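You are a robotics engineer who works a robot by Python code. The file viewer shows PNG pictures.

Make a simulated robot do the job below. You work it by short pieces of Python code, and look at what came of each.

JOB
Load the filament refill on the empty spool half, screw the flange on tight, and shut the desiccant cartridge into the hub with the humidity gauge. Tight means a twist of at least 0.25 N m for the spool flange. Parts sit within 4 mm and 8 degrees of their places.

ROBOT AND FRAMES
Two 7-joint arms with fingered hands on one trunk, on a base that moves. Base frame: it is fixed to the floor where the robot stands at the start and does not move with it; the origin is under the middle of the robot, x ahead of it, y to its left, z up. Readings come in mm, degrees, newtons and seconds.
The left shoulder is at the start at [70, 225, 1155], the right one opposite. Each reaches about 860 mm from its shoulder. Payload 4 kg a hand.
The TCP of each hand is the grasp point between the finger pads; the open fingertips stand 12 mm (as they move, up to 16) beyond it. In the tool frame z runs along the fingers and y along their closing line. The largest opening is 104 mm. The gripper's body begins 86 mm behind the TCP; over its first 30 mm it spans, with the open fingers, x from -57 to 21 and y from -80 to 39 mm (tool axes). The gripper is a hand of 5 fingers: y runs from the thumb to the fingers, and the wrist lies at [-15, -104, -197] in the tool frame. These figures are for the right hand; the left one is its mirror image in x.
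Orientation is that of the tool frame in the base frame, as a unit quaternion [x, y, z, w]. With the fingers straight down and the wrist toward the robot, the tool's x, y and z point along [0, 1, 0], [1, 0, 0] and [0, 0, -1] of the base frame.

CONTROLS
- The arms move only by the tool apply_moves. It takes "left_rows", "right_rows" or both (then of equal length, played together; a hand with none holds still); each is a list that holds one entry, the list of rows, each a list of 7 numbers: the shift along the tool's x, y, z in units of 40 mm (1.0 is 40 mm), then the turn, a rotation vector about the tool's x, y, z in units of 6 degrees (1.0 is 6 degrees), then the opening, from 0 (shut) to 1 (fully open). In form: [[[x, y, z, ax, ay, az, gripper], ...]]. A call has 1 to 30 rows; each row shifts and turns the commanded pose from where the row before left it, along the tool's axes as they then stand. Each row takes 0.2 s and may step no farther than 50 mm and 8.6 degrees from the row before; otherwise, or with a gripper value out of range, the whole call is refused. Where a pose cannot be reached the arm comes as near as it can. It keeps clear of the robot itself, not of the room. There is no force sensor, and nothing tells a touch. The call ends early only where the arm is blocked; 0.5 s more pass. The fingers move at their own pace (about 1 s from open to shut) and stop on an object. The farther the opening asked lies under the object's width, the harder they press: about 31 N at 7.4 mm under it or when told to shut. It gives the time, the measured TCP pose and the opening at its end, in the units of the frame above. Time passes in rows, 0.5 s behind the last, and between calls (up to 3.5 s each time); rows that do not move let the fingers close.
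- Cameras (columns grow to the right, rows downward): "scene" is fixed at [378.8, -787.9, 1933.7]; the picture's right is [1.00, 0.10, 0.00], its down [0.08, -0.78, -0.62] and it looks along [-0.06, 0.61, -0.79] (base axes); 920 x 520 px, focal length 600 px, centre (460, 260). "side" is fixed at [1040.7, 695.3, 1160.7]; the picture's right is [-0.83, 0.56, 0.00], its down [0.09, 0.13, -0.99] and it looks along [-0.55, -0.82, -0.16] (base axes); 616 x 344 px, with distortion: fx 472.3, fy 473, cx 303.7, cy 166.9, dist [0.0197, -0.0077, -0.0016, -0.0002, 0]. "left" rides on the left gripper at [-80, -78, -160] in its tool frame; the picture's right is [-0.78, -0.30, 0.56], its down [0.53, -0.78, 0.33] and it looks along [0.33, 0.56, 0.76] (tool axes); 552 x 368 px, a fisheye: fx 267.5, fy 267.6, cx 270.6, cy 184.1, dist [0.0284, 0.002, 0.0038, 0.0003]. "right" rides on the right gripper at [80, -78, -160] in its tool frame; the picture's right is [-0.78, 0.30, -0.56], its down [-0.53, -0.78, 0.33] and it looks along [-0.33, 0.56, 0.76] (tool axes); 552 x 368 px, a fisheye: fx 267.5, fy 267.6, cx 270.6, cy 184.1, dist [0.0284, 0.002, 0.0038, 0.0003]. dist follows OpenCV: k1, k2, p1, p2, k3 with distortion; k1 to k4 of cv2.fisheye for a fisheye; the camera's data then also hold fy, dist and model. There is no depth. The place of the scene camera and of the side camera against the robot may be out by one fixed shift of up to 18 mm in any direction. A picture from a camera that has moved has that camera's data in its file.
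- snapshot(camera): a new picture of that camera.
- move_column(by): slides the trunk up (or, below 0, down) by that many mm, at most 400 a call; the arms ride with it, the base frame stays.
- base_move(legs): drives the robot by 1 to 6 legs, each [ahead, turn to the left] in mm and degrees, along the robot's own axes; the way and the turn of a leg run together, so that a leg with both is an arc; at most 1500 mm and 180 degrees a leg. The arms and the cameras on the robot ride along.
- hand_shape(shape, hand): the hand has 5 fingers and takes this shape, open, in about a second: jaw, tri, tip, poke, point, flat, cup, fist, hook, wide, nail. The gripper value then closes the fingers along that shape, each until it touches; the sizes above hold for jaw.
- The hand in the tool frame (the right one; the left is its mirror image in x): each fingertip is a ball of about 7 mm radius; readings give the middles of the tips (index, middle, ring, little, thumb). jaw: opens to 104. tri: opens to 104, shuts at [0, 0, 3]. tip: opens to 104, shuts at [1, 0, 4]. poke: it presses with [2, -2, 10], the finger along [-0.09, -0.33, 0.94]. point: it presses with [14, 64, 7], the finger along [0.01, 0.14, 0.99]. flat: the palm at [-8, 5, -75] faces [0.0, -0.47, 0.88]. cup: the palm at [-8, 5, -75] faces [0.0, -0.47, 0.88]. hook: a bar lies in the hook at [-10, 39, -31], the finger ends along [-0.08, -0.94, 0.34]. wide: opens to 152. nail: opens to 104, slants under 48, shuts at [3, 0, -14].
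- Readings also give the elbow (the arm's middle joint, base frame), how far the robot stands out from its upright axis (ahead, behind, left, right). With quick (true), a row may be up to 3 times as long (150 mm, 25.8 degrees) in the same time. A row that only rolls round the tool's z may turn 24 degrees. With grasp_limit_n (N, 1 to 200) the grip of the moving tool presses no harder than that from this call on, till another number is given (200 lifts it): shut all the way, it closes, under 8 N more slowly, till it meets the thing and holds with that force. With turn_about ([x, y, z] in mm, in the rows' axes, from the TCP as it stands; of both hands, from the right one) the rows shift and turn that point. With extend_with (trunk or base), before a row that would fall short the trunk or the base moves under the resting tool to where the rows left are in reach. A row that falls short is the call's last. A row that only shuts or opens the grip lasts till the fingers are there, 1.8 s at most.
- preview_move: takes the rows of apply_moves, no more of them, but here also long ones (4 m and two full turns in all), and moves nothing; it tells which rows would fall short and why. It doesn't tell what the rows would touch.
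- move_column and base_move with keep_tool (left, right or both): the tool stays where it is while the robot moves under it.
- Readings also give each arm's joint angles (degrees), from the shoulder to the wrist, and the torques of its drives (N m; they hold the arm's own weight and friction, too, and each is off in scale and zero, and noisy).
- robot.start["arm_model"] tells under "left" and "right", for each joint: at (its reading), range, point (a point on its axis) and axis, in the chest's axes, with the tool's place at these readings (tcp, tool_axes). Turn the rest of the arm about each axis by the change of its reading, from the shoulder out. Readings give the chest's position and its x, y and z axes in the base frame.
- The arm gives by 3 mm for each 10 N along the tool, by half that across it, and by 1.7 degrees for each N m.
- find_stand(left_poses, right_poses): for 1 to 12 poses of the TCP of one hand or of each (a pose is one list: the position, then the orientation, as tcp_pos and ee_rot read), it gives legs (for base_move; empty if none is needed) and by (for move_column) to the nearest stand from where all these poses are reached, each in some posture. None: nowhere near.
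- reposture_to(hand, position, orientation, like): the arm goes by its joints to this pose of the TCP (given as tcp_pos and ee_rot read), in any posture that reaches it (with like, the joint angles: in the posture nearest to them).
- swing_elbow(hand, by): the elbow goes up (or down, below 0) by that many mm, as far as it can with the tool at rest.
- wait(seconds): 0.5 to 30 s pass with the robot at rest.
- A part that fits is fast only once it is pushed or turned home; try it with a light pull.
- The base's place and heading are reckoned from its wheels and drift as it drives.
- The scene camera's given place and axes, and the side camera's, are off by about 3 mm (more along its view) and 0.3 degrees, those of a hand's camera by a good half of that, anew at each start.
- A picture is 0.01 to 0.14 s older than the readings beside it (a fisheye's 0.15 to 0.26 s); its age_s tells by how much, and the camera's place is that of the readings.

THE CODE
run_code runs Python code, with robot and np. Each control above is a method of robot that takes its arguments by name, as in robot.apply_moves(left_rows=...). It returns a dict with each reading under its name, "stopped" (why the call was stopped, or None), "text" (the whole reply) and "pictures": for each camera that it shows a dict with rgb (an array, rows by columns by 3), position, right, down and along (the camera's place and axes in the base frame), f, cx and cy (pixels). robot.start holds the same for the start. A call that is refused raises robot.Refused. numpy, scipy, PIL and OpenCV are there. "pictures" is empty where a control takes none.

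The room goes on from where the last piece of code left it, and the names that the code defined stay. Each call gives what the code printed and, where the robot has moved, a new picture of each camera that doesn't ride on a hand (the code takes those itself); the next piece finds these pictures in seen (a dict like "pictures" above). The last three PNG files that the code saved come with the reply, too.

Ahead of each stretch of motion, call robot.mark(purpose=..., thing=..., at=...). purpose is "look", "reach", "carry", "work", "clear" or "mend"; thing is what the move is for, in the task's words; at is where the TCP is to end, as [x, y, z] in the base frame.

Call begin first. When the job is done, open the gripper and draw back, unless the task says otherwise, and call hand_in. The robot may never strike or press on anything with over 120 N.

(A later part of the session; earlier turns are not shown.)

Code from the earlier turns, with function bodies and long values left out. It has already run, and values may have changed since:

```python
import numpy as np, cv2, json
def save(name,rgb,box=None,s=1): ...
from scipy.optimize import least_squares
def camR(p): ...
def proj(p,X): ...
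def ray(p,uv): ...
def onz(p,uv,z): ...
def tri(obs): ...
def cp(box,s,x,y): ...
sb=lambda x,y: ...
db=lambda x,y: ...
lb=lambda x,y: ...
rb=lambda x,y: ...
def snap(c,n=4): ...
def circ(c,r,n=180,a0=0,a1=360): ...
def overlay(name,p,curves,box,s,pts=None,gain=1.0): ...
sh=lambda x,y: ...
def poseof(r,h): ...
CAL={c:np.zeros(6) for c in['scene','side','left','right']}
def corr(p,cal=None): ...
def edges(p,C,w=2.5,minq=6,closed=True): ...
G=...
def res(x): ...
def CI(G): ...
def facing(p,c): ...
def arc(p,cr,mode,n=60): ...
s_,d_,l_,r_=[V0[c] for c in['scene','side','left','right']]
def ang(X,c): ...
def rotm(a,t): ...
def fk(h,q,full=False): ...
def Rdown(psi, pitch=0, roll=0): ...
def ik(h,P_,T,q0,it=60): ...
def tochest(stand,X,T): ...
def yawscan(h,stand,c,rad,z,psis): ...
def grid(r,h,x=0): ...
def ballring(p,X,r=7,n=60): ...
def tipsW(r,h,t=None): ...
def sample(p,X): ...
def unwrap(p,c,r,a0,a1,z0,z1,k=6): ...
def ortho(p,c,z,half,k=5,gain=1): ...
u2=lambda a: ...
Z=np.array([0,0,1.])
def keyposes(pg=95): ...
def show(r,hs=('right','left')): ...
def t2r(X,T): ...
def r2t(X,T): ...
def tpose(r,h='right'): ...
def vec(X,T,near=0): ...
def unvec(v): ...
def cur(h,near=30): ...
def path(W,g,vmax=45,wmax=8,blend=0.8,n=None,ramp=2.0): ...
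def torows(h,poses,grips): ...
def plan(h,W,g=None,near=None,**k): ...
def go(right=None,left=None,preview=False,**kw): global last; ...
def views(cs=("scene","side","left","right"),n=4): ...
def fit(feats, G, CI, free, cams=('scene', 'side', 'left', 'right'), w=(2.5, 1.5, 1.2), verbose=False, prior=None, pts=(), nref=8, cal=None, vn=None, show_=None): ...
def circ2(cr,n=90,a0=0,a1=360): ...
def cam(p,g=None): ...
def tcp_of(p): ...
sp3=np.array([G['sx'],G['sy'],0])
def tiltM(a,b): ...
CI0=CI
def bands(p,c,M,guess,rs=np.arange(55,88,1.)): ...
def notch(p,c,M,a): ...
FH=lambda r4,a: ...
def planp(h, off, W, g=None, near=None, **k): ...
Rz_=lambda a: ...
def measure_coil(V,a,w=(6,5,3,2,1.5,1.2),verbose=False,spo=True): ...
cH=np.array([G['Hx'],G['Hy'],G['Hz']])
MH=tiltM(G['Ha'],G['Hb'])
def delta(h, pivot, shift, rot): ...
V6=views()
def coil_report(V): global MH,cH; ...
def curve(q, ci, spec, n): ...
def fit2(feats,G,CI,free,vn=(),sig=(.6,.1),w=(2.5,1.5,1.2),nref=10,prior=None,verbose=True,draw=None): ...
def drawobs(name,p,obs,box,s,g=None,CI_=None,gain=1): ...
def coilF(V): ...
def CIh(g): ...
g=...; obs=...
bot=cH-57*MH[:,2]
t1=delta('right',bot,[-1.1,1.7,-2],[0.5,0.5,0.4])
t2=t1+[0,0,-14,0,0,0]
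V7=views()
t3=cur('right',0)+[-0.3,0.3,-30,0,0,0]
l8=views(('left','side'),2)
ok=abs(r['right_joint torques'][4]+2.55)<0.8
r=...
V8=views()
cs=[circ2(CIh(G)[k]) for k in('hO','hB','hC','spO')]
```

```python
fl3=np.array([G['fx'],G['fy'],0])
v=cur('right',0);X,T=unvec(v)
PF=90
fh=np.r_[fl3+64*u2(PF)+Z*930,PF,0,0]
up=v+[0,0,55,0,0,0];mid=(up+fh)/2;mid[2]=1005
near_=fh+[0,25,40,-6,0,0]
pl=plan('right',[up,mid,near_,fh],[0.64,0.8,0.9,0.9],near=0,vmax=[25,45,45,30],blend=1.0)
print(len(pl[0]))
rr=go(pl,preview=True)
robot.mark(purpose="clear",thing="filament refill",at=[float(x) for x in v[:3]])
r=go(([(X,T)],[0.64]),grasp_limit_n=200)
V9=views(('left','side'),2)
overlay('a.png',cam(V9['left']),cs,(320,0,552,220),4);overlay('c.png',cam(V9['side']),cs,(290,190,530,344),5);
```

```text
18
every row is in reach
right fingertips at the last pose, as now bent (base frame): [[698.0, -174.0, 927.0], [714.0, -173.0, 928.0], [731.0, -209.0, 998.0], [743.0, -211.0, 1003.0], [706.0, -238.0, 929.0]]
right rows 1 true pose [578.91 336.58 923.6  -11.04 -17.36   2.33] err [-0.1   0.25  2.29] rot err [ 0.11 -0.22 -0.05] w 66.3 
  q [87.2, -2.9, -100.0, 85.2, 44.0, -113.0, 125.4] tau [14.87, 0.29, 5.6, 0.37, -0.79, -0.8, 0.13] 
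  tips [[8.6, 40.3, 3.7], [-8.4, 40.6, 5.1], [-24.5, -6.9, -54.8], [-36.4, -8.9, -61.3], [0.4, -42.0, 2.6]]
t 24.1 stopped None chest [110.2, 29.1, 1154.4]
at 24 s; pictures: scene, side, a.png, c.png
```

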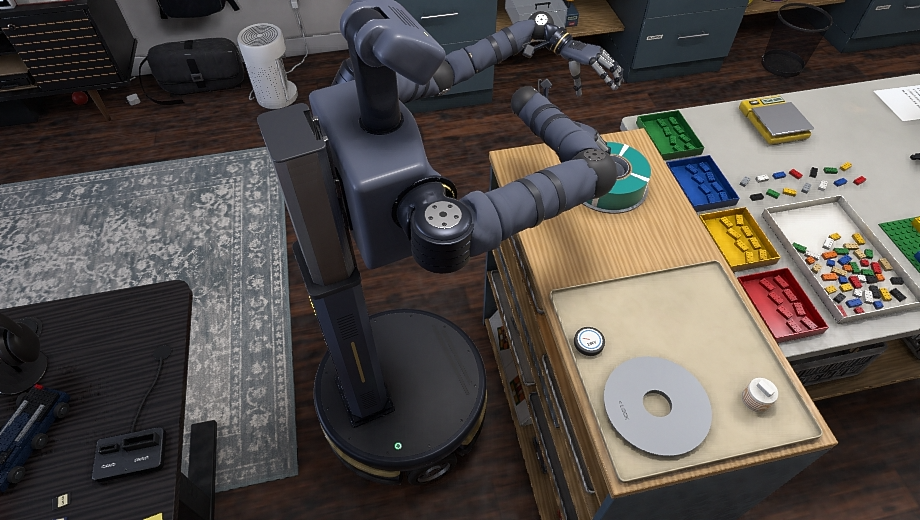

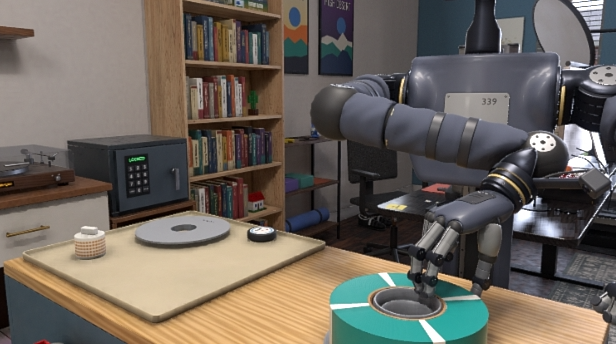

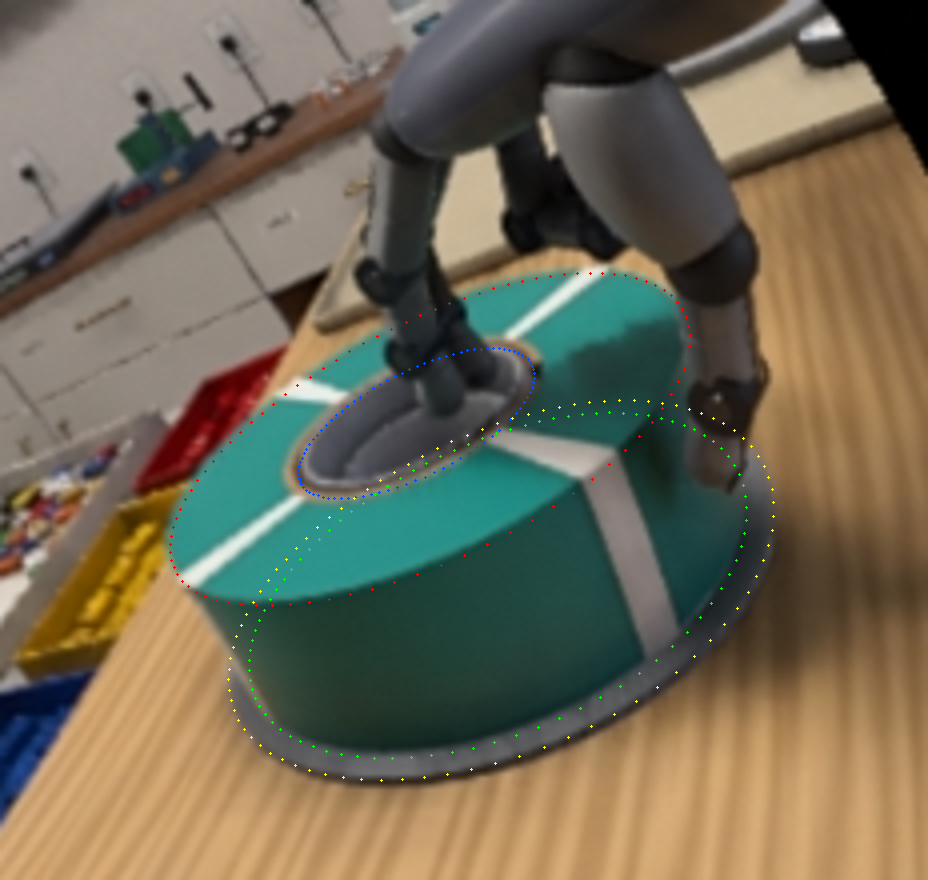

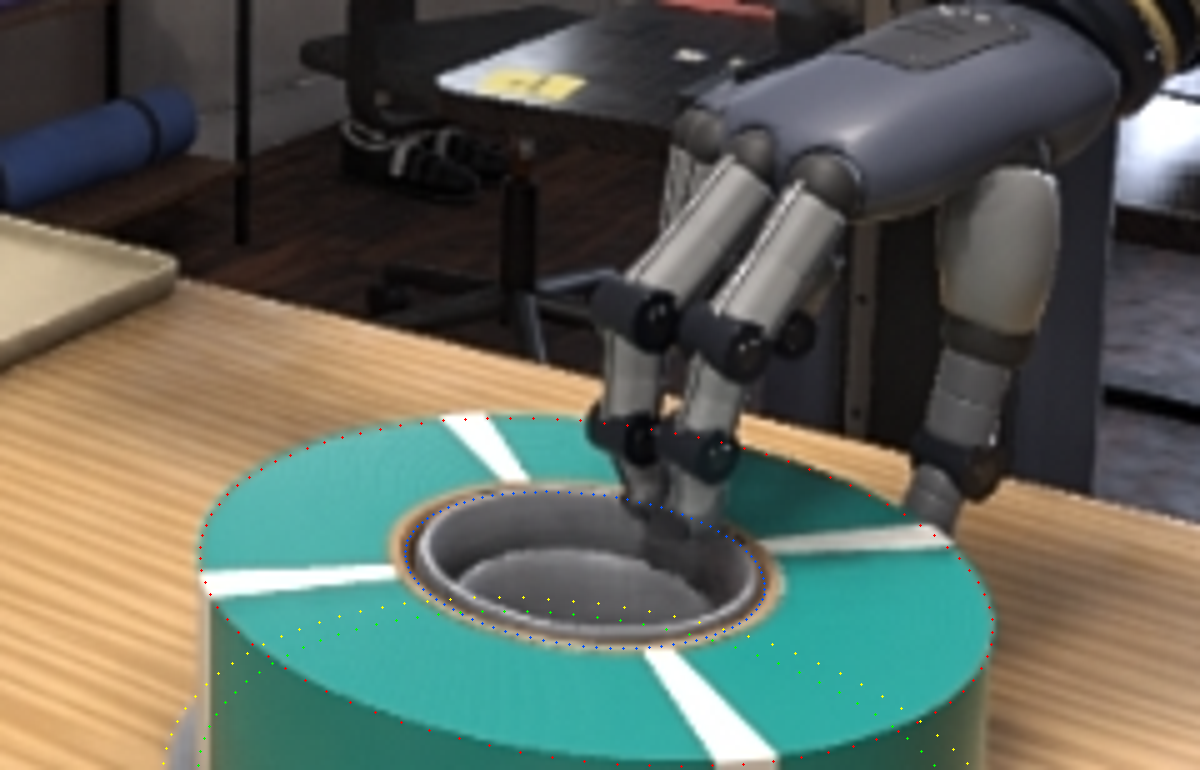

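```python
pl=plan('right',[up,mid,near_,fh],[0.64,0.8,0.9,0.9],near=0,vmax=[25,45,45,30],blend=1.0)
robot.mark(purpose="reach",thing="spool flange",at=[float(x) for x in fh[:3]])
r=go(pl)
V10=views()
print(vec(*tcp_of(V10['right'])))
cs=[circ2(CIh(G)[k]) for k in('flO','flI','ga','ca','caB','hO','hB','spO')]
overlay('a.png',cam(V10['right']),cs,(0,0,552,368),2);overlay('b.png',cam(V10['left']),cs,(320,0,552,220),4);overlay('c.png',cam(V10['side']),cs,(110,130,290,260),6);
```

```text
right rows 18 true pose [ 702.82 -209.44  931.3    89.93    0.     -0.23] err [-0.3  -1.07  1.3 ] rot err [ 0.   -0.23 -0.07] w 93.1 
  q [119.2, 98.7, -119.2, 91.9, 120.2, -75.3, -70.2] tau [3.8, -8.47, 7.3, 0.83, 0.57, 0.1, 0.15] 
  tips [[9.0, 53.3, 4.2], [-9.0, 53.7, 4.1], [-24.5, -6.9, -54.8], [-36.4, -8.9, -61.3], [0.4, -55.3, 2.5]]
t 28.1 stopped None chest [109.1, 29.7, 1156.2]
[ 702.49 -209.11  931.89   89.88   -0.13   -0.06]
at 28 s; pictures: scene, side, a.png, b.png, c.png
```

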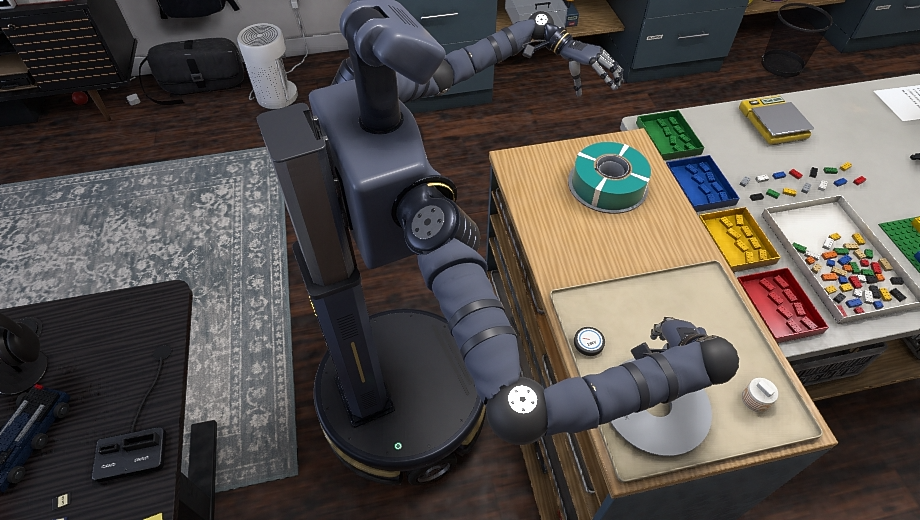

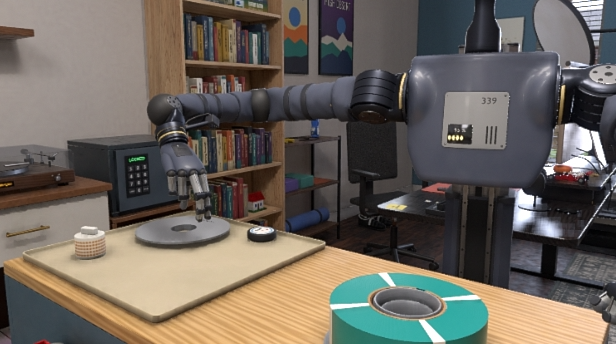

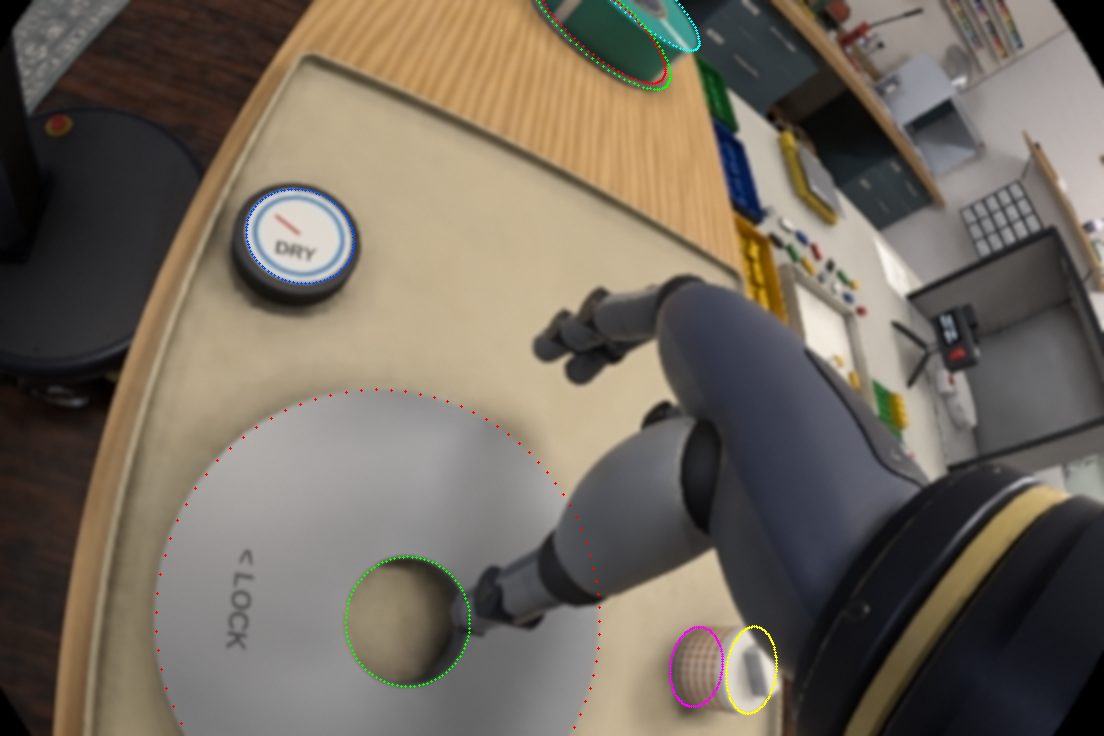

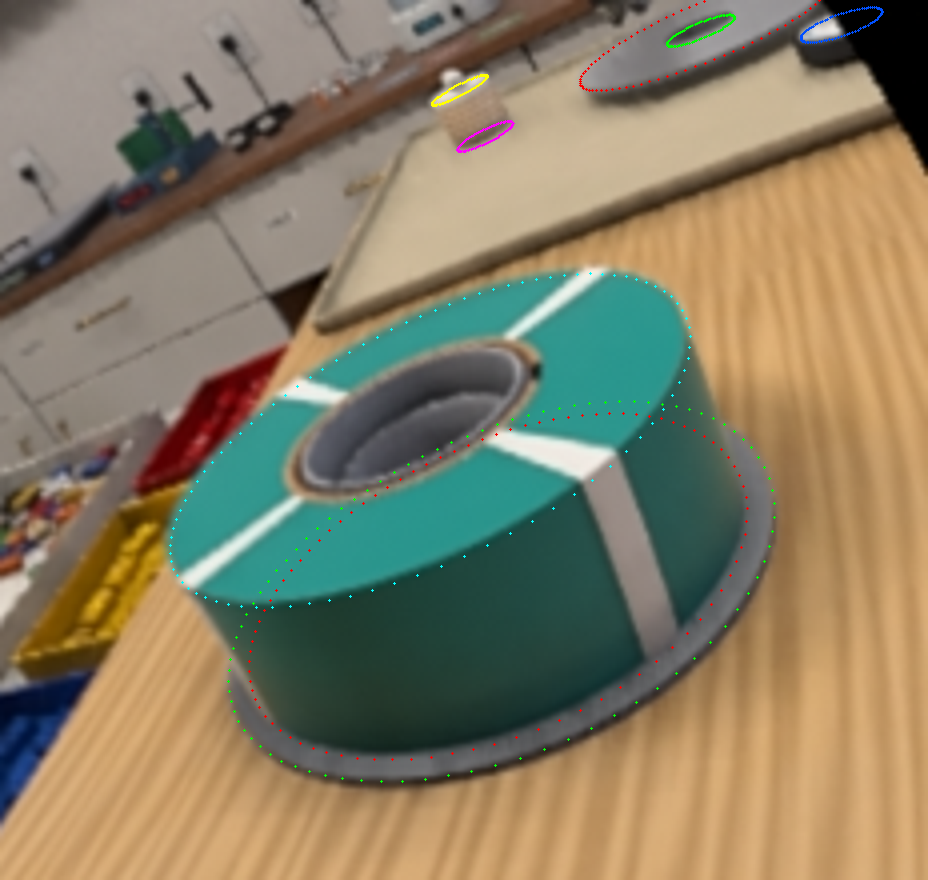

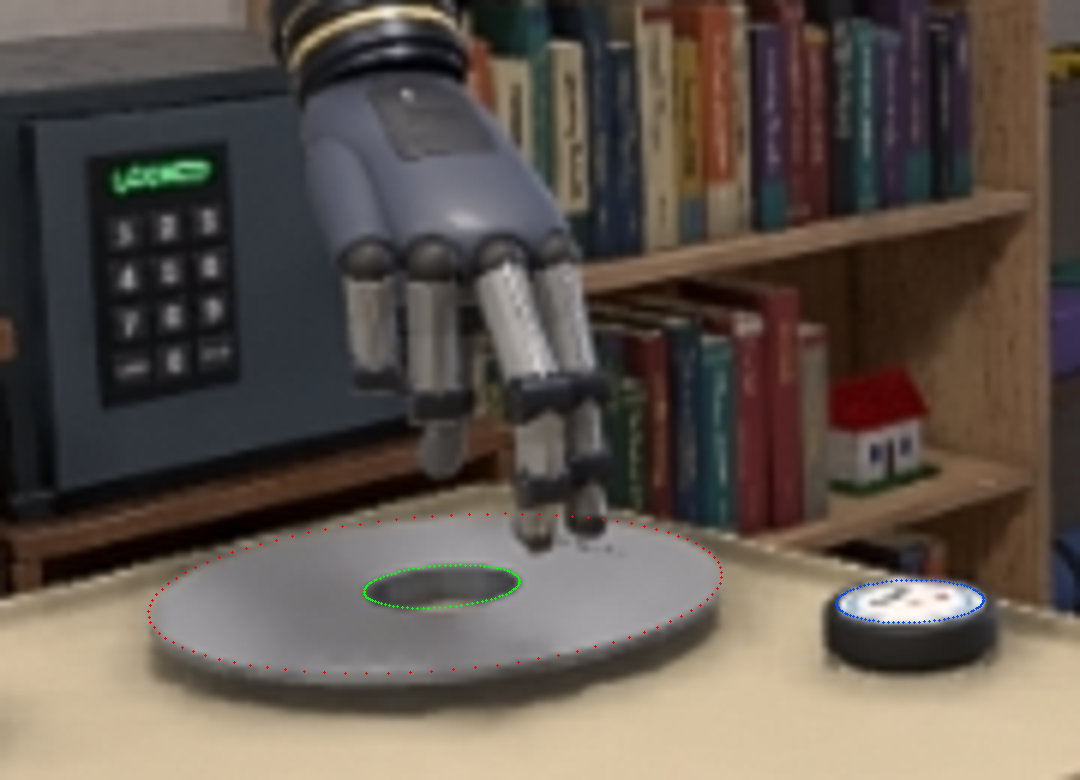

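```python
fg=np.r_[fl3+64.7*u2(PF)+Z*874.0,PF,0,0]
poses,gs=plan('right',[fg],[0.84],vmax=20,ramp=2)
poses+=[poses[-1]];gs=np.r_[gs,0.0]
robot.mark(purpose="reach",thing="spool flange",at=[float(x) for x in fg[:3]])
r=go((poses,gs))
V11=views(('right','side','scene'))
print(vec(*tcp_of(V11['right'])))
overlay('a.png',cam(V11['right']),cs,(80,100,400,368),3.5);overlay('c.png',cam(V11['side']),cs,(110,150,290,260),6);
```

```text
right rows 6 true pose [ 702.73 -208.14  876.7    89.93    0.12   -0.23] err [-0.39 -0.47  2.7 ] rot err [-0.11 -0.23 -0.07] w 69.9 
  q [114.1, 96.8, -125.4, 90.2, 123.7, -66.0, -76.9] tau [4.05, -6.48, 6.86, 0.39, 0.57, 0.04, 0.1] 
  tips [[9.4, 39.7, 4.1], [-9.0, 41.0, 3.6], [-24.5, -6.9, -54.8], [-36.4, -8.9, -61.3], [-0.3, -42.4, 2.4]]
t 30.7 stopped None chest [109.1, 29.8, 1156.2]
[ 703.29 -207.74  876.48   89.77    0.04   -0.07]
at 31 s; pictures: scene, side, a.png, c.png
```

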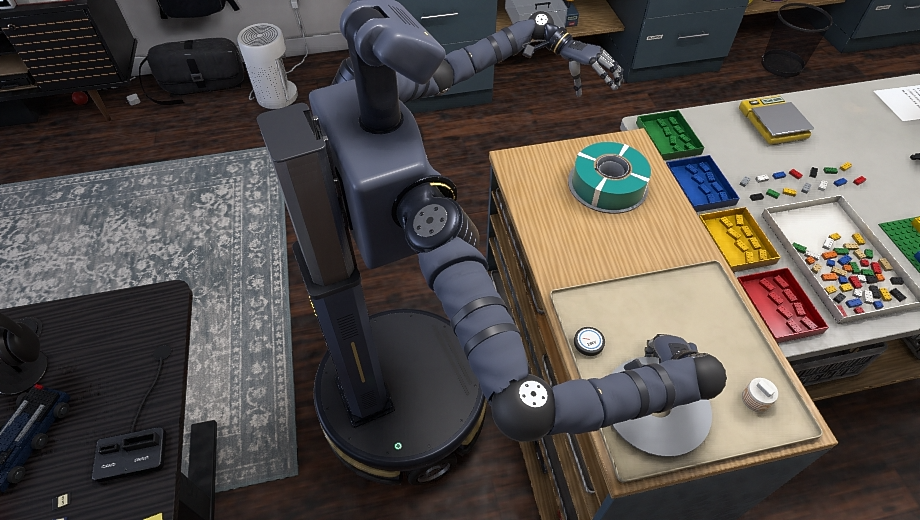

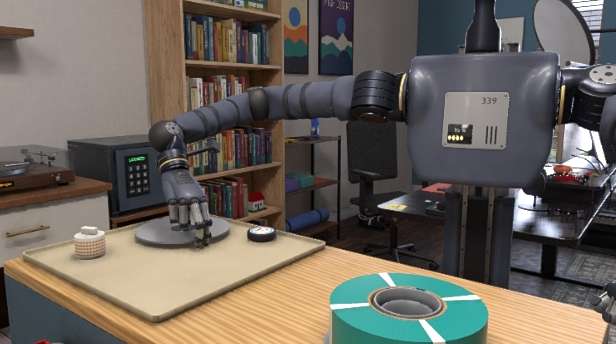

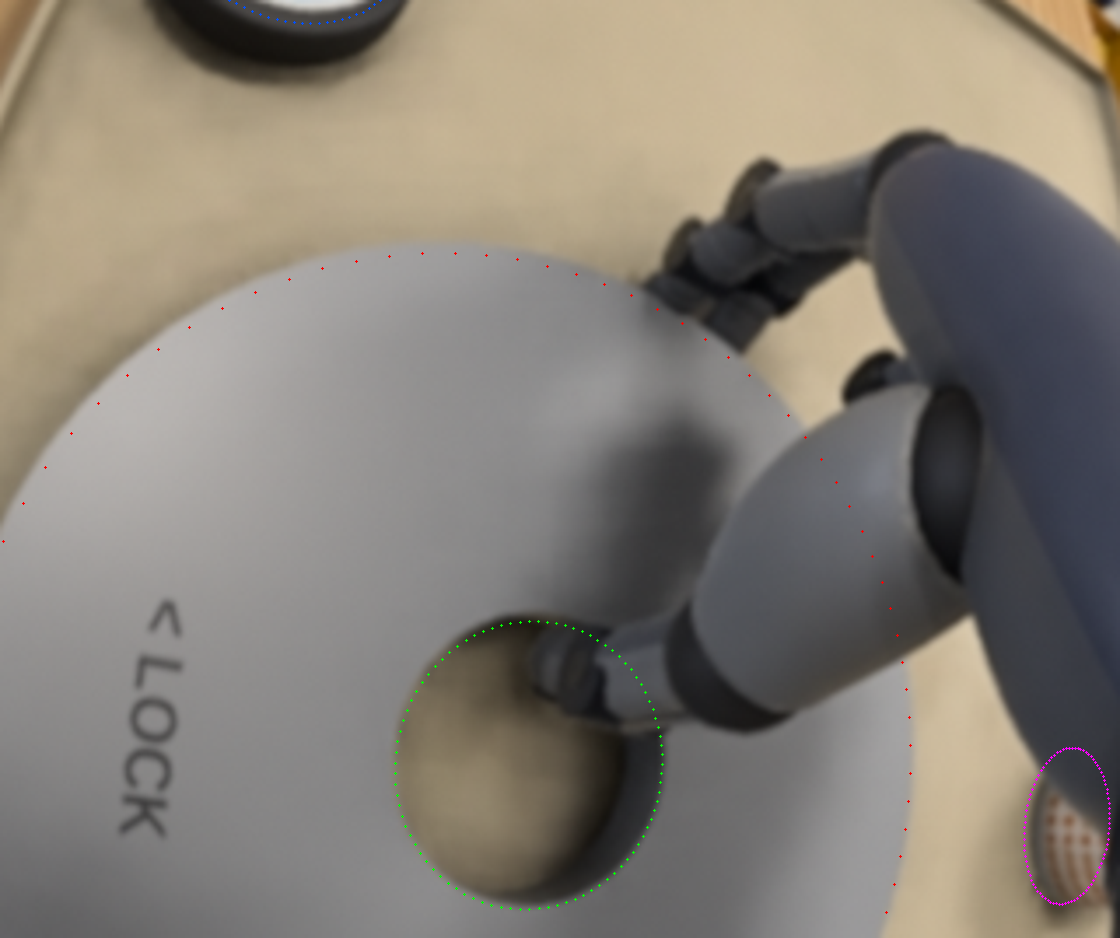

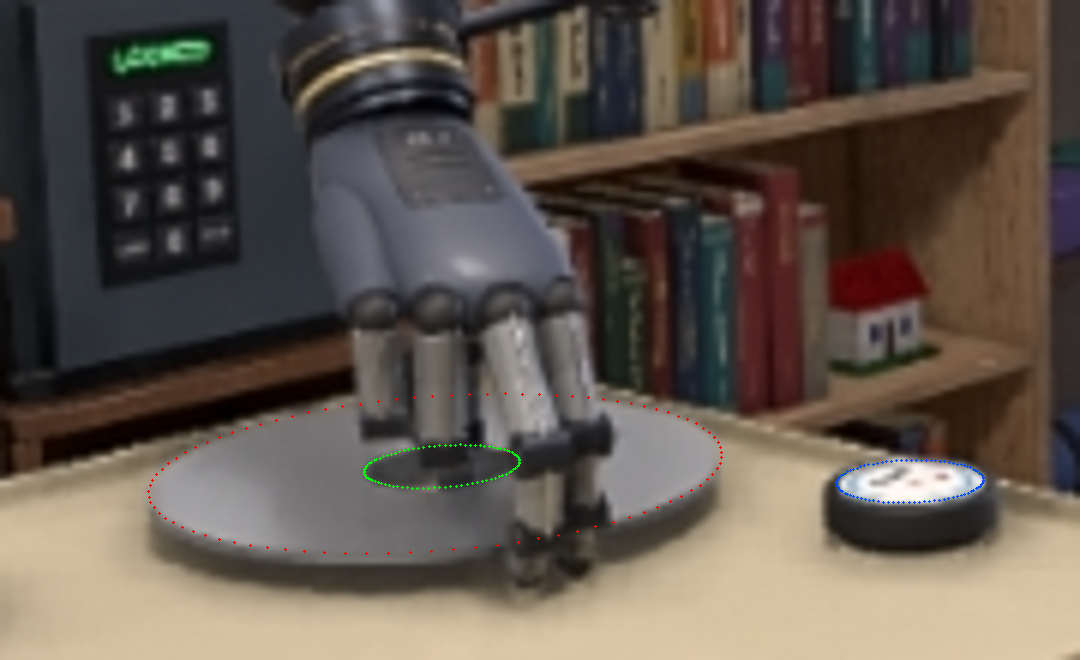

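```python
robot.mark(purpose="carry",thing="spool flange",at=[float(x) for x in fg[:3]+[0,0,45]])
r=go(plan('right',[fg+[0,0,45,0,0,0]],vmax=15))
V12=views(('right','side','scene','left'))
print(vec(*tcp_of(V12['right'])))
def CIf(g):
    d=CIh(g);M=tiltM(g['Fa'],g['Fb']);c=np.array([g['Fx'],g['Fy'],g['Fz']])
    d.update(fO=(c,100.0,M),fI=(c,g['fr'],M),fU=(c-3*M[:,2],100.0,M),fIB=(c-g['fd']*M[:,2],g['fr'],M));return d
G.update(Fx=G['fx'],Fy=G['fy']+1.5,Fz=G['fz']+44,Fa=0,Fb=0,fd=13.8)
def flR(p,psi): return [(p,('c','fO',psi+15,psi+95)),(p,('c','fO',psi-110,psi-75)),(p,('c','fI',psi+10,psi+285))]
r12=V12['right']
g,obs=fit2(flR(r12,90),G,CIf,['Fx','Fy','Fz','Fa','Fb'],w=(6,4,2,1.5))
g,obs=fit2(flR(r12,90)+[(V12['side'],('c','fO',-70,30)),(V12['side'],('c','fO',140,230)),(V12['scene'],('c','fO',180,230)),(V12['scene'],('c','fO',-50,0))],g,CIf,['Fx','Fy','Fz','Fa','Fb'],w=(3,2,1.5),vn=[r12])
G.update(g)
X,T=tcp_of(r12);cF=np.array([G['Fx'],G['Fy'],G['Fz']]);MF=tiltM(G['Fa'],G['Fb']);print('in tool',T.T@(cF-X),(T.T@MF[:,2]).round(3).tolist())
drawobs('a.png',r12,obs,(80,100,400,368),3.5,G,CIf);drawobs('c.png',V12['side'],obs,(110,150,290,260),6,G,CIf);
```

```text
right rows 5 true pose [ 704.34 -207.56  921.1    89.93    0.     -0.23] err [1.21 0.13 2.1 ] rot err [ 0.   -0.23 -0.07] w 32.9 
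  q [115.6, 98.1, -118.3, 91.6, 121.3, -73.0, -71.6] tau [4.25, -6.68, 7.06, 0.57, 0.78, 0.19, 0.06] 
  tips [[9.1, 21.9, 2.6], [-8.4, 11.6, -1.5], [-25.3, -6.2, -64.6], [-36.4, -5.9, -69.7], [-1.0, -28.9, 3.3]]
t 32.2 stopped None chest [109.3, 29.7, 1156.2]
[ 704.61 -207.42  920.55   89.71   -0.04   -0.05]
right fO_105_185 70/70 -0.01 0.11 | right fO_-20_15 15/46 0.03 0.69 | right fI_100_375 34/70 -0.03 0.15
Fx=706.81(0.1), Fy=-262.22(0.1), Fz=917.45(0.2), Fa=24.52(0.6), Fb=0.79(0.1)
right fO_105_185 69/70 -0.02 0.11 | right fO_-20_15 11/45 0.27 0.32 | right fI_100_375 50/70 -0.06 0.23 | side fO_-70_30 15/27 -0.17 0.52 | side fO_140_230 20/24 0.18 0.25 | scene fO_180_230 13/32 -0.09 0.14 | scene fO_-50_0 29/31 -0.13 0.52
Fx=705.62(0.2), Fy=-262.30(0.2), Fz=916.96(0.2), Fa=27.52(0.2), Fb=1.45(0.1)
view noise [('right', [-0.51, -0.35, -0.61, 0.05, -0.13, 0.03])]
in tool [ -1.29 -54.87   3.55] [-0.027, -0.461, -0.887]
at 32 s; pictures: scene, side, a.png, c.png
```

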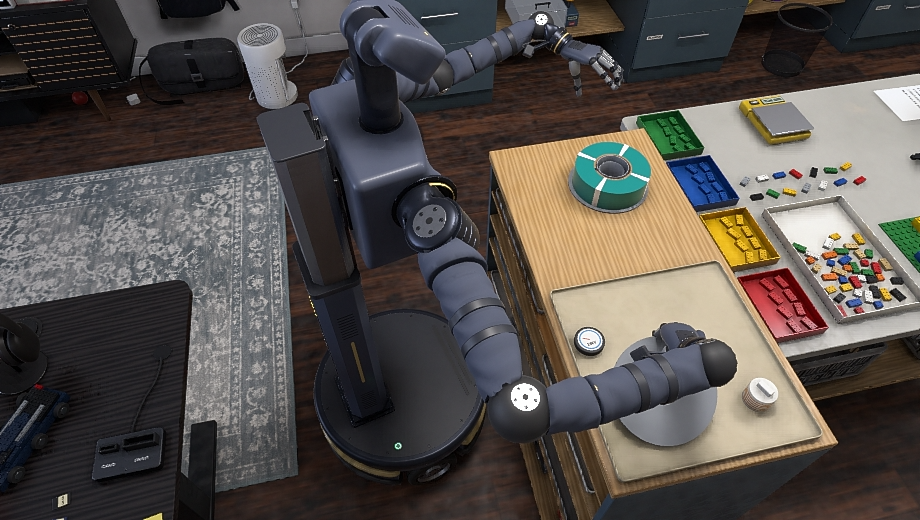

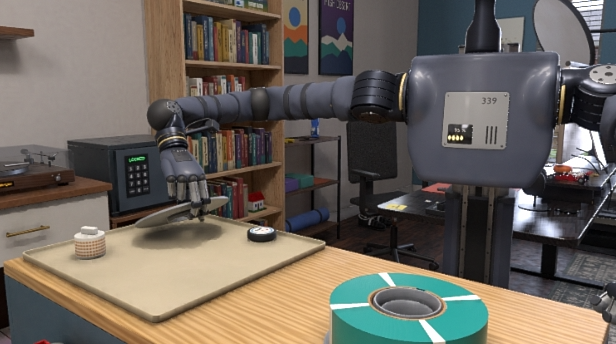

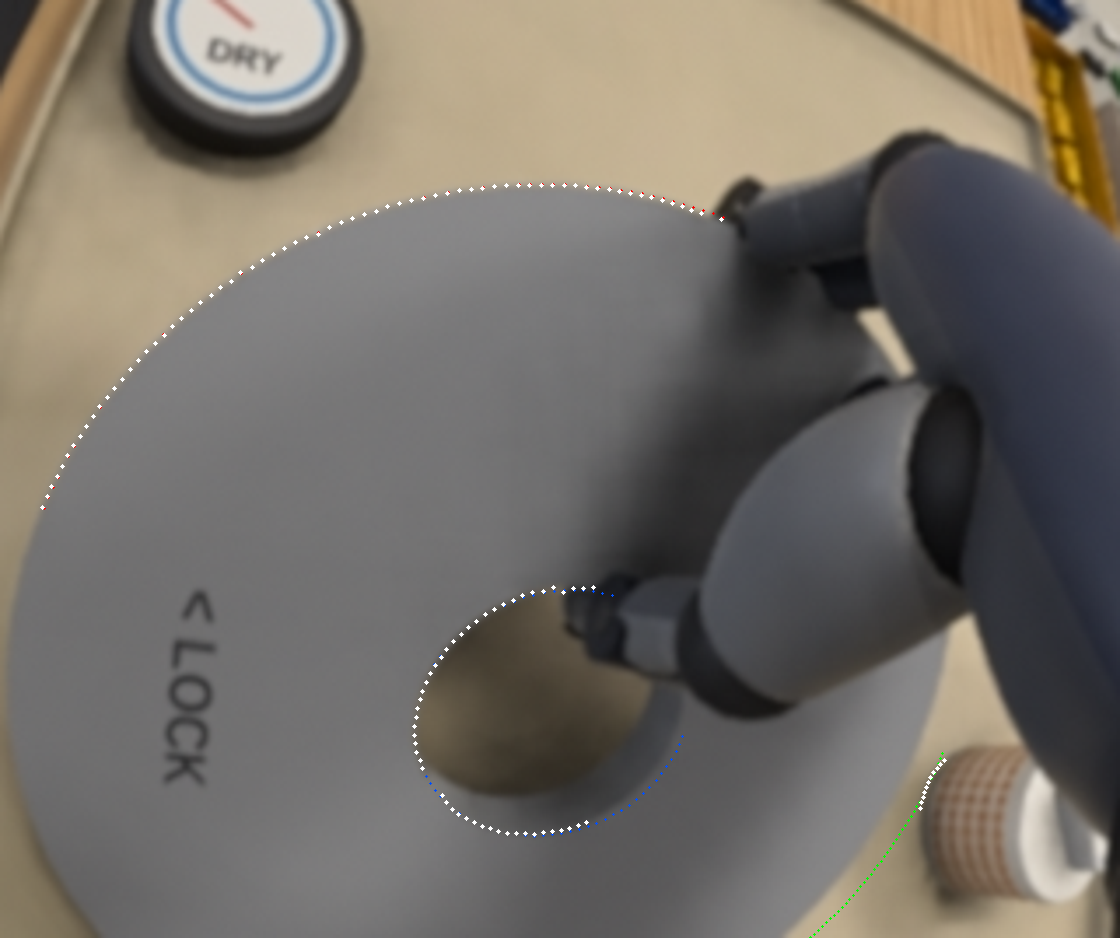

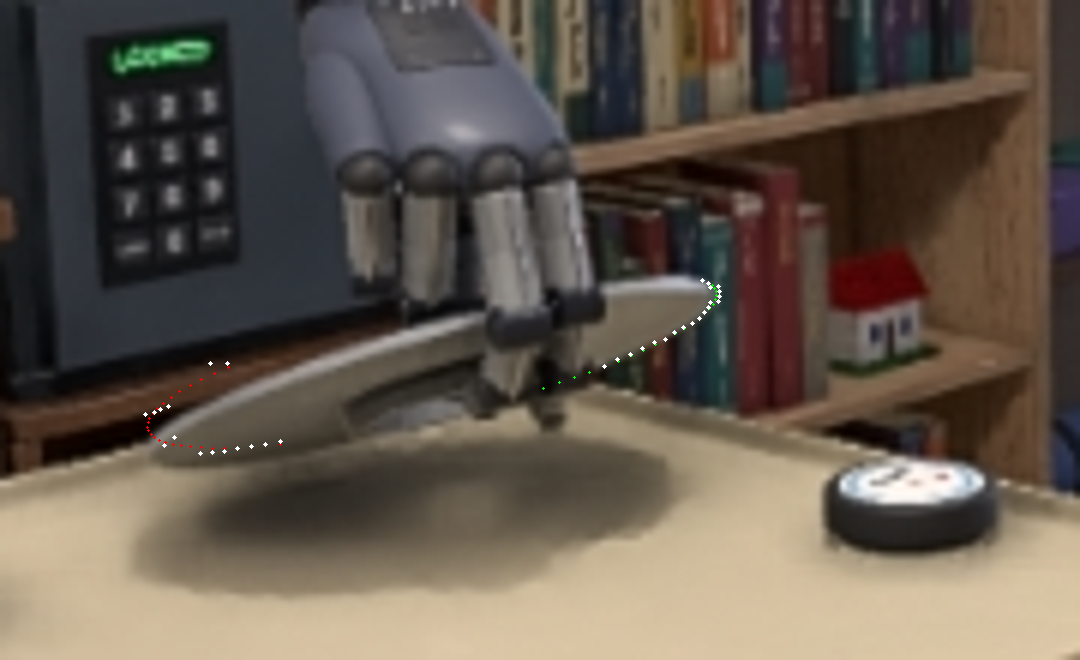

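```python
g=dict(G,Fa=29,Fb=2)
g,obs=fit2([(r12,('c','fO',105,205)),(r12,('c','fI',110,300))],g,CIf,['Fx','Fy','Fz','Fa','Fb'],w=(3,2,1.5))
overlay('a.png',cam(r12),[circ2(CIf(g)[k]) for k in('fO','fI','fIB')],(80,100,400,368),3.5)
g11,_=fit2([(V11['right'],('c','fO',105,170)),(V11['right'],('c','fO',-15,15)),(V11['right'],('c','fI',110,360))],dict(G,Fx=G['fx'],Fy=G['fy']+1.5,Fz=G['fz'],Fa=0,Fb=0),CIf,['Fx','Fy','Fz','Fa','Fb'],w=(3,2,1.5))
save('b.png',V12['side']['rgb'],(125,185,240,240),10)
save('c.png',V12['left']['rgb'],(440,0,552,50),10)
```

```text
right fO_105_205 70/70 -0.01 0.10 | right fI_110_300 65/70 -0.01 0.09
Fx=705.54(0.1), Fy=-261.82(0.1), Fz=915.85(0.2), Fa=25.20(0.5), Fb=4.81(0.5)
right fO_105_170 70/70 0.00 0.10 | right fO_-15_15 30/41 0.00 0.10 | right fI_110_360 70/70 0.00 0.10
Fx=701.74(0.1), Fy=-271.44(0.1), Fz=878.43(0.2), Fa=-0.00(0.2), Fb=0.11(0.1)
at 32 s; pictures: a.png, b.png, c.png
```

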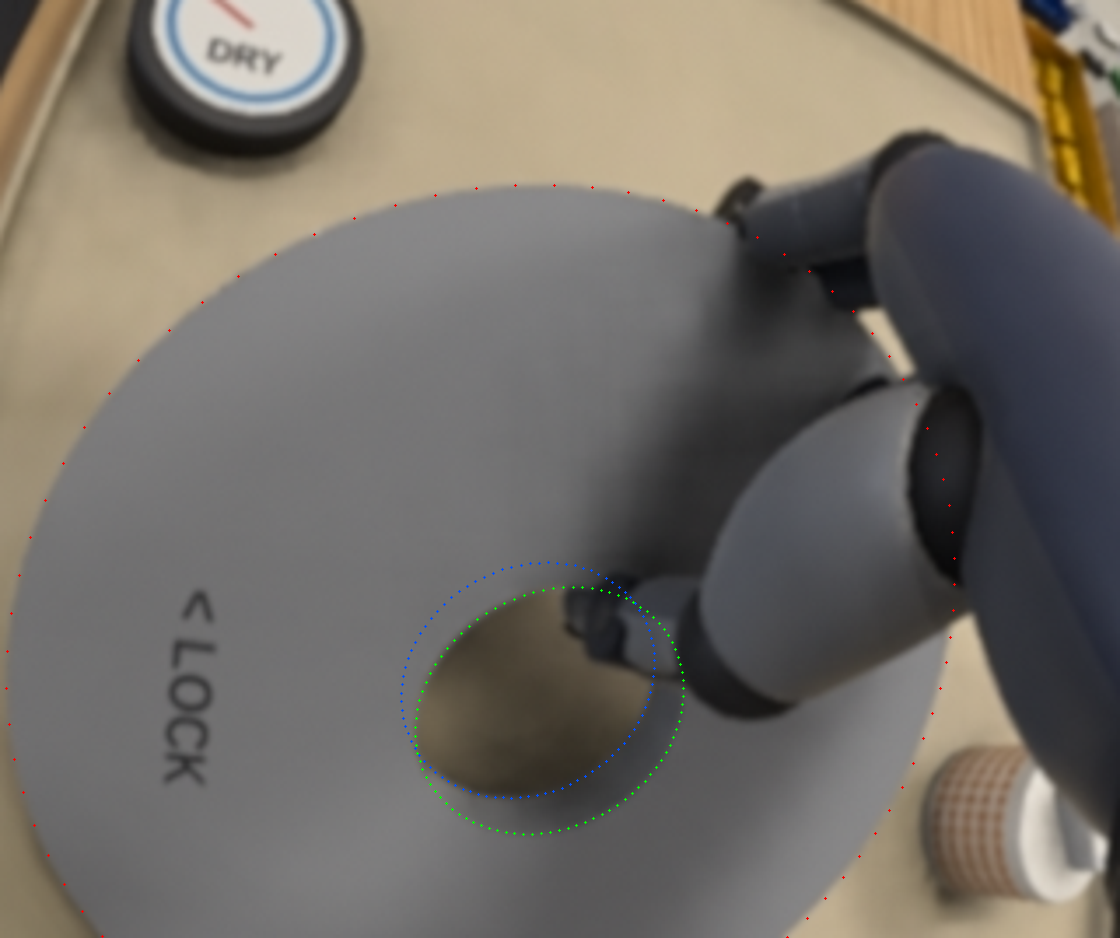

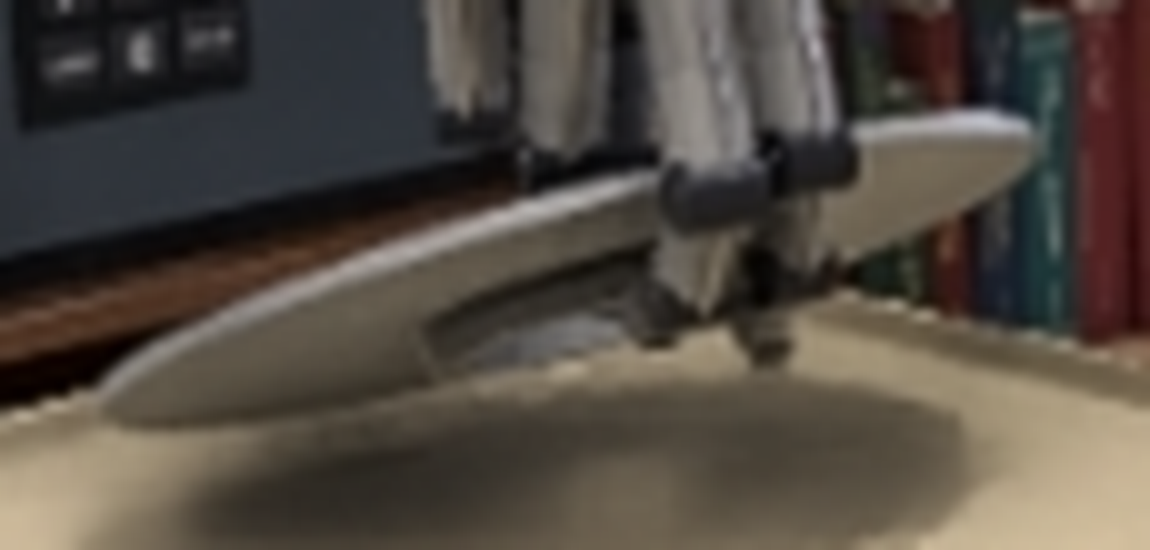

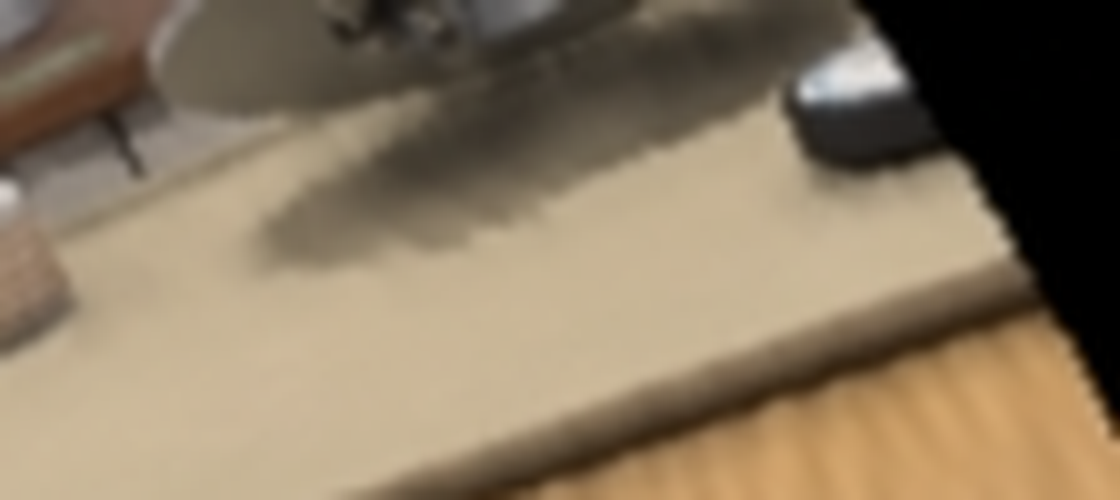

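```python
G.update({k:g[k] for k in('Fx','Fy','Fz','Fa','Fb')})
X0,T0=tcp_of(r12);cF=np.array([G['Fx'],G['Fy'],G['Fz']]);MF=tiltM(G['Fa'],G['Fb'])
ptsF=np.vstack([circ((0,0,-3),100,72),circ((0,0,-13.8),36,72)])@MF.T+cF;ptsT=(ptsF-X0)@T0
for roll in(-3,3):
    Tn=Rdown(90,11,roll);zz=(ptsT@Tn.T)[:,2];print(roll,zz[:72].min(),zz[72:].min(),(Tn@T0.T@MF[:,2]),(Tn@[9,50,4])[2]-7,(Tn@[-9,50,4])[2]-7)
roll=min((-3,3),key=lambda a:abs((Rdown(90,11,a)@T0.T@MF[:,2])[0]))
Tn=Rdown(90,11,roll);zlow=(ptsT@Tn.T)[:,2].min()
zt=863.5+1-zlow-1.5;print(zt)
sd=np.r_[703.1,-201,zt,90,11,roll]
robot.mark(purpose="mend",thing="spool flange",at=[float(x) for x in sd[:3]])
r=go(plan('right',[sd],vmax=12,wmax=4))
op=np.r_[703.1,-199,zt-2,90,3,0]
A=path([sd,op],[0.3,0.88],n=6,ramp=1)
r=go(([unvec(a) for a in A],A[:,6]),grasp_limit_n=10)
V13=views(('right','side','scene'))
save('a.png',V13['right']['rgb'],(80,100,400,368),3.5);save('c.png',V13['side']['rgb'],(110,150,290,260),6);
```

```text
-3 -21.68881715253297 -16.383718545467072 [ 0.03 -0.24  0.97] -20.919526110214957 -19.97747889784197
3 -25.040696072348357 -17.559115299096867 [ 0.13 -0.24  0.96] -19.97747889784197 -20.919526110214957
884.6888171525329
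right rows 5 true pose [ 704.1  -202.26  887.7    90.35   10.82   -3.13] err [ 1.01 -1.24  3.01] rot err [ 0.18 -0.13  0.36] w 32.0 
  q [111.6, 95.7, -119.1, 98.1, 108.7, -67.0, -63.6] tau [4.38, -5.05, 6.9, 0.22, 0.39, 0.14, 0.13] 
  tips [[9.0, 22.7, 1.8], [-8.4, 11.6, -1.5], [-24.6, -3.7, -65.7], [-36.7, -5.4, -71.4], [-0.4, -28.8, 2.6]]
t 33.6 stopped None chest [109.1, 29.8, 1156.2]
right rows 6 true pose [ 704.23 -199.16  884.3    90.16    2.98   -0.09] err [ 1.13 -0.14  1.61] rot err [ 0.02 -0.09  0.16] w 92.8 
  q [110.9, 95.5, -120.8, 92.5, 120.1, -66.5, -71.9] tau [4.61, -5.82, 6.71, 0.61, 0.53, 0.15, 0.09] 
  tips [[8.5, 53.3, 4.7], [-9.2, 54.5, 3.7], [-24.9, -7.8, -57.6], [-36.1, -7.9, -61.6], [0.4, -52.8, 2.5]]
t 35.2 stopped None chest [109.1, 29.7, 1156.2]
at 35 s; pictures: scene, side, a.png, c.png
```

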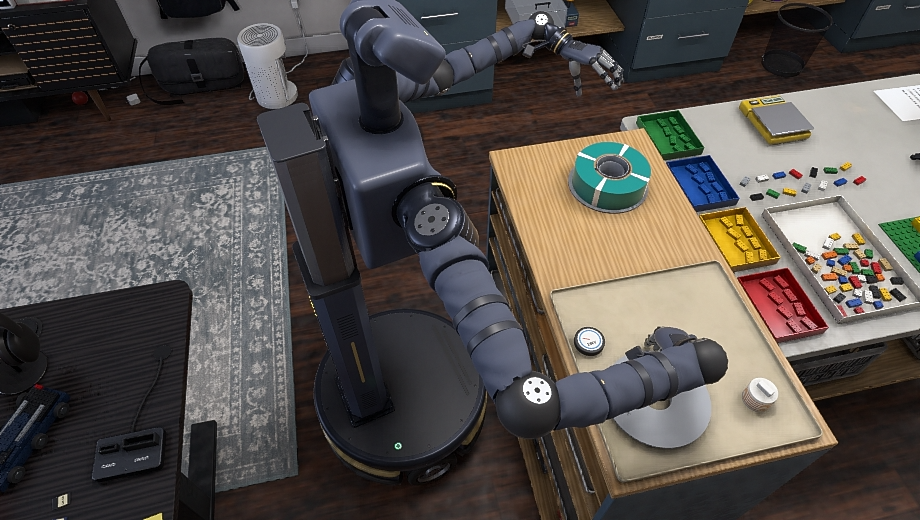

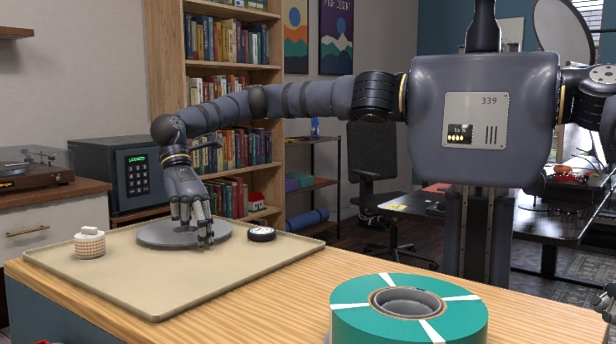

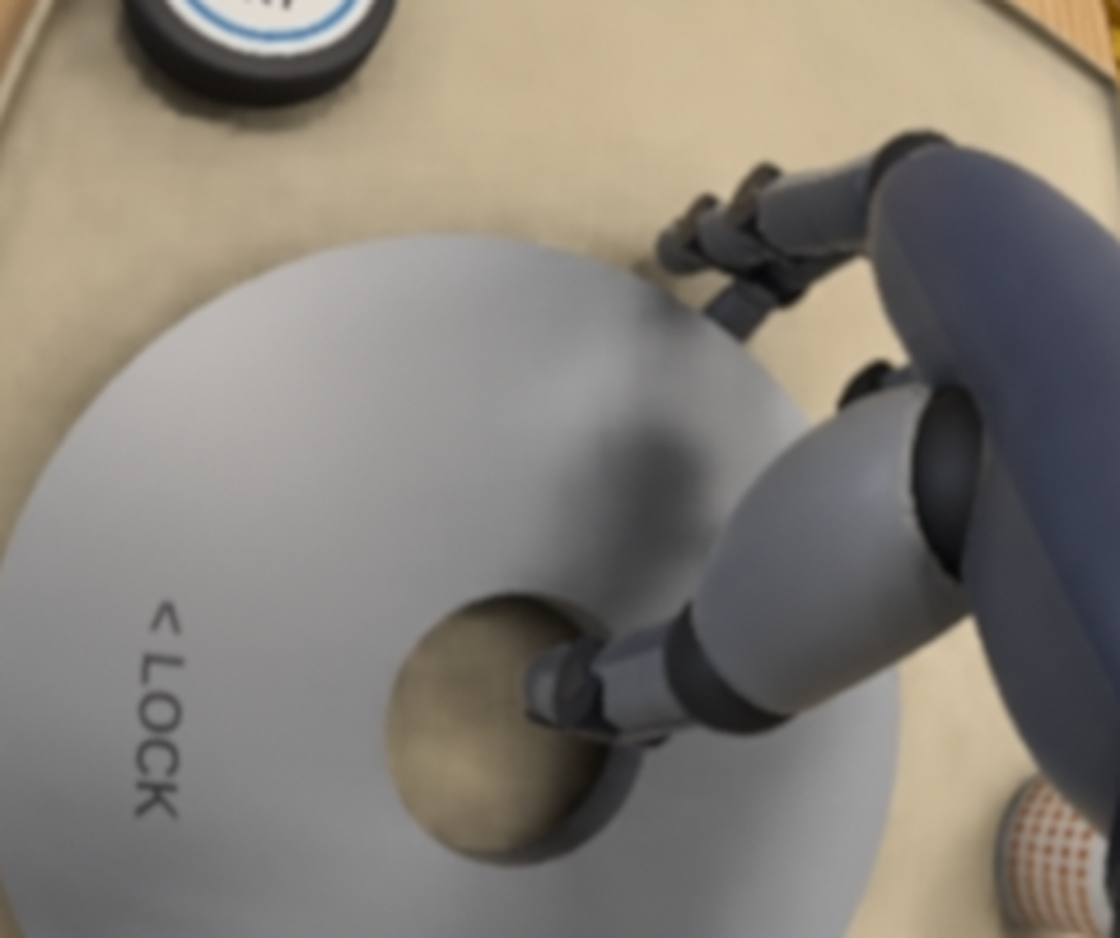

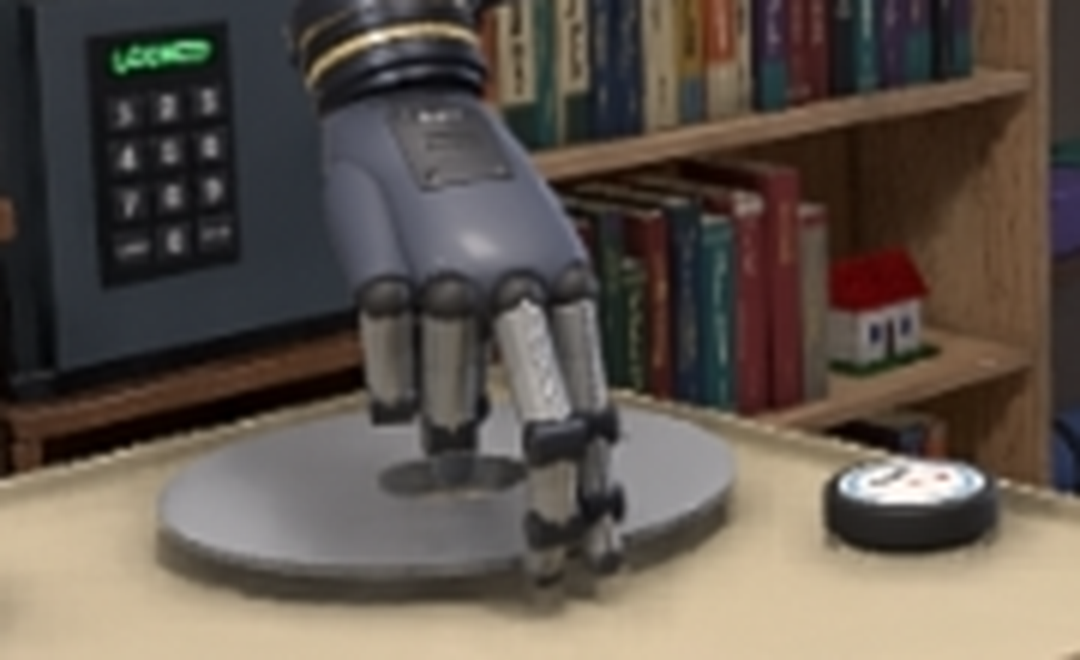

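```python
r13=V13['right'];print(vec(*tcp_of(r13)))
print(onz(cam(r13),[cp((80,100),3.5,513,728)],877))
c=onz(cam(r13),[cp((80,100),3.5,513,728)],877)[0]
g=dict(G,Fx=c[0],Fy=c[1],Fz=877,Fa=0,Fb=0)
FR=lambda p:[(p,('c','fO',105,170)),(p,('c','fO',-25,10)),(p,('c','fI',110,350))]
g,obs=fit2(FR(r13),g,CIf,['Fx','Fy','Fz','Fa','Fb'],w=(6,4,2,1.5))
for p in(V10['right'],): g10,_=fit2(FR(p),dict(G,Fx=G['fx'],Fy=G['fy'],Fz=G['fz'],Fa=0,Fb=0),CIf,['Fx','Fy','Fz'],w=(3,2,1.5))
gs_,_=fit2([(V13['scene'],('c','fO',190,360)),(V13['side'],('c','fO',-70,30)),(V13['side'],('c','fO',140,220))],dict(g,Fz=876.3,Fa=0,Fb=0),CIf,['Fx','Fy','Fz'],w=(2,1.5,1.2))
G.update({k:g[k] for k in('Fx','Fy','Fz')},Fa=0,Fb=0)
```

```text
[ 704.05 -199.82  884.48   89.84    3.05    0.14]
[[ 701.21 -258.95  877.  ]]
right fO_105_170 70/70 0.01 0.09 | right fO_-25_10 28/47 0.00 0.09 | right fI_110_350 70/70 -0.00 0.10
Fx=702.74(0.1), Fy=-258.79(0.1), Fz=878.60(0.2), Fa=1.65(0.3), Fb=-0.97(0.1)
right fO_105_170 70/70 0.00 0.10 | right fO_-25_10 26/40 0.00 0.10 | right fI_110_350 70/70 0.00 0.10
Fx=702.21(0.1), Fy=-272.73(0.1), Fz=876.60(0.2)
scene fO_190_360 64/70 0.01 0.11 | side fO_-70_30 25/29 0.19 0.20 | side fO_140_220 20/21 0.20 0.20
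Fx=704.22(0.2), Fy=-258.50(0.2), Fz=876.10(0.2)
at 35 s; pictures: none, as the robot has not moved
```

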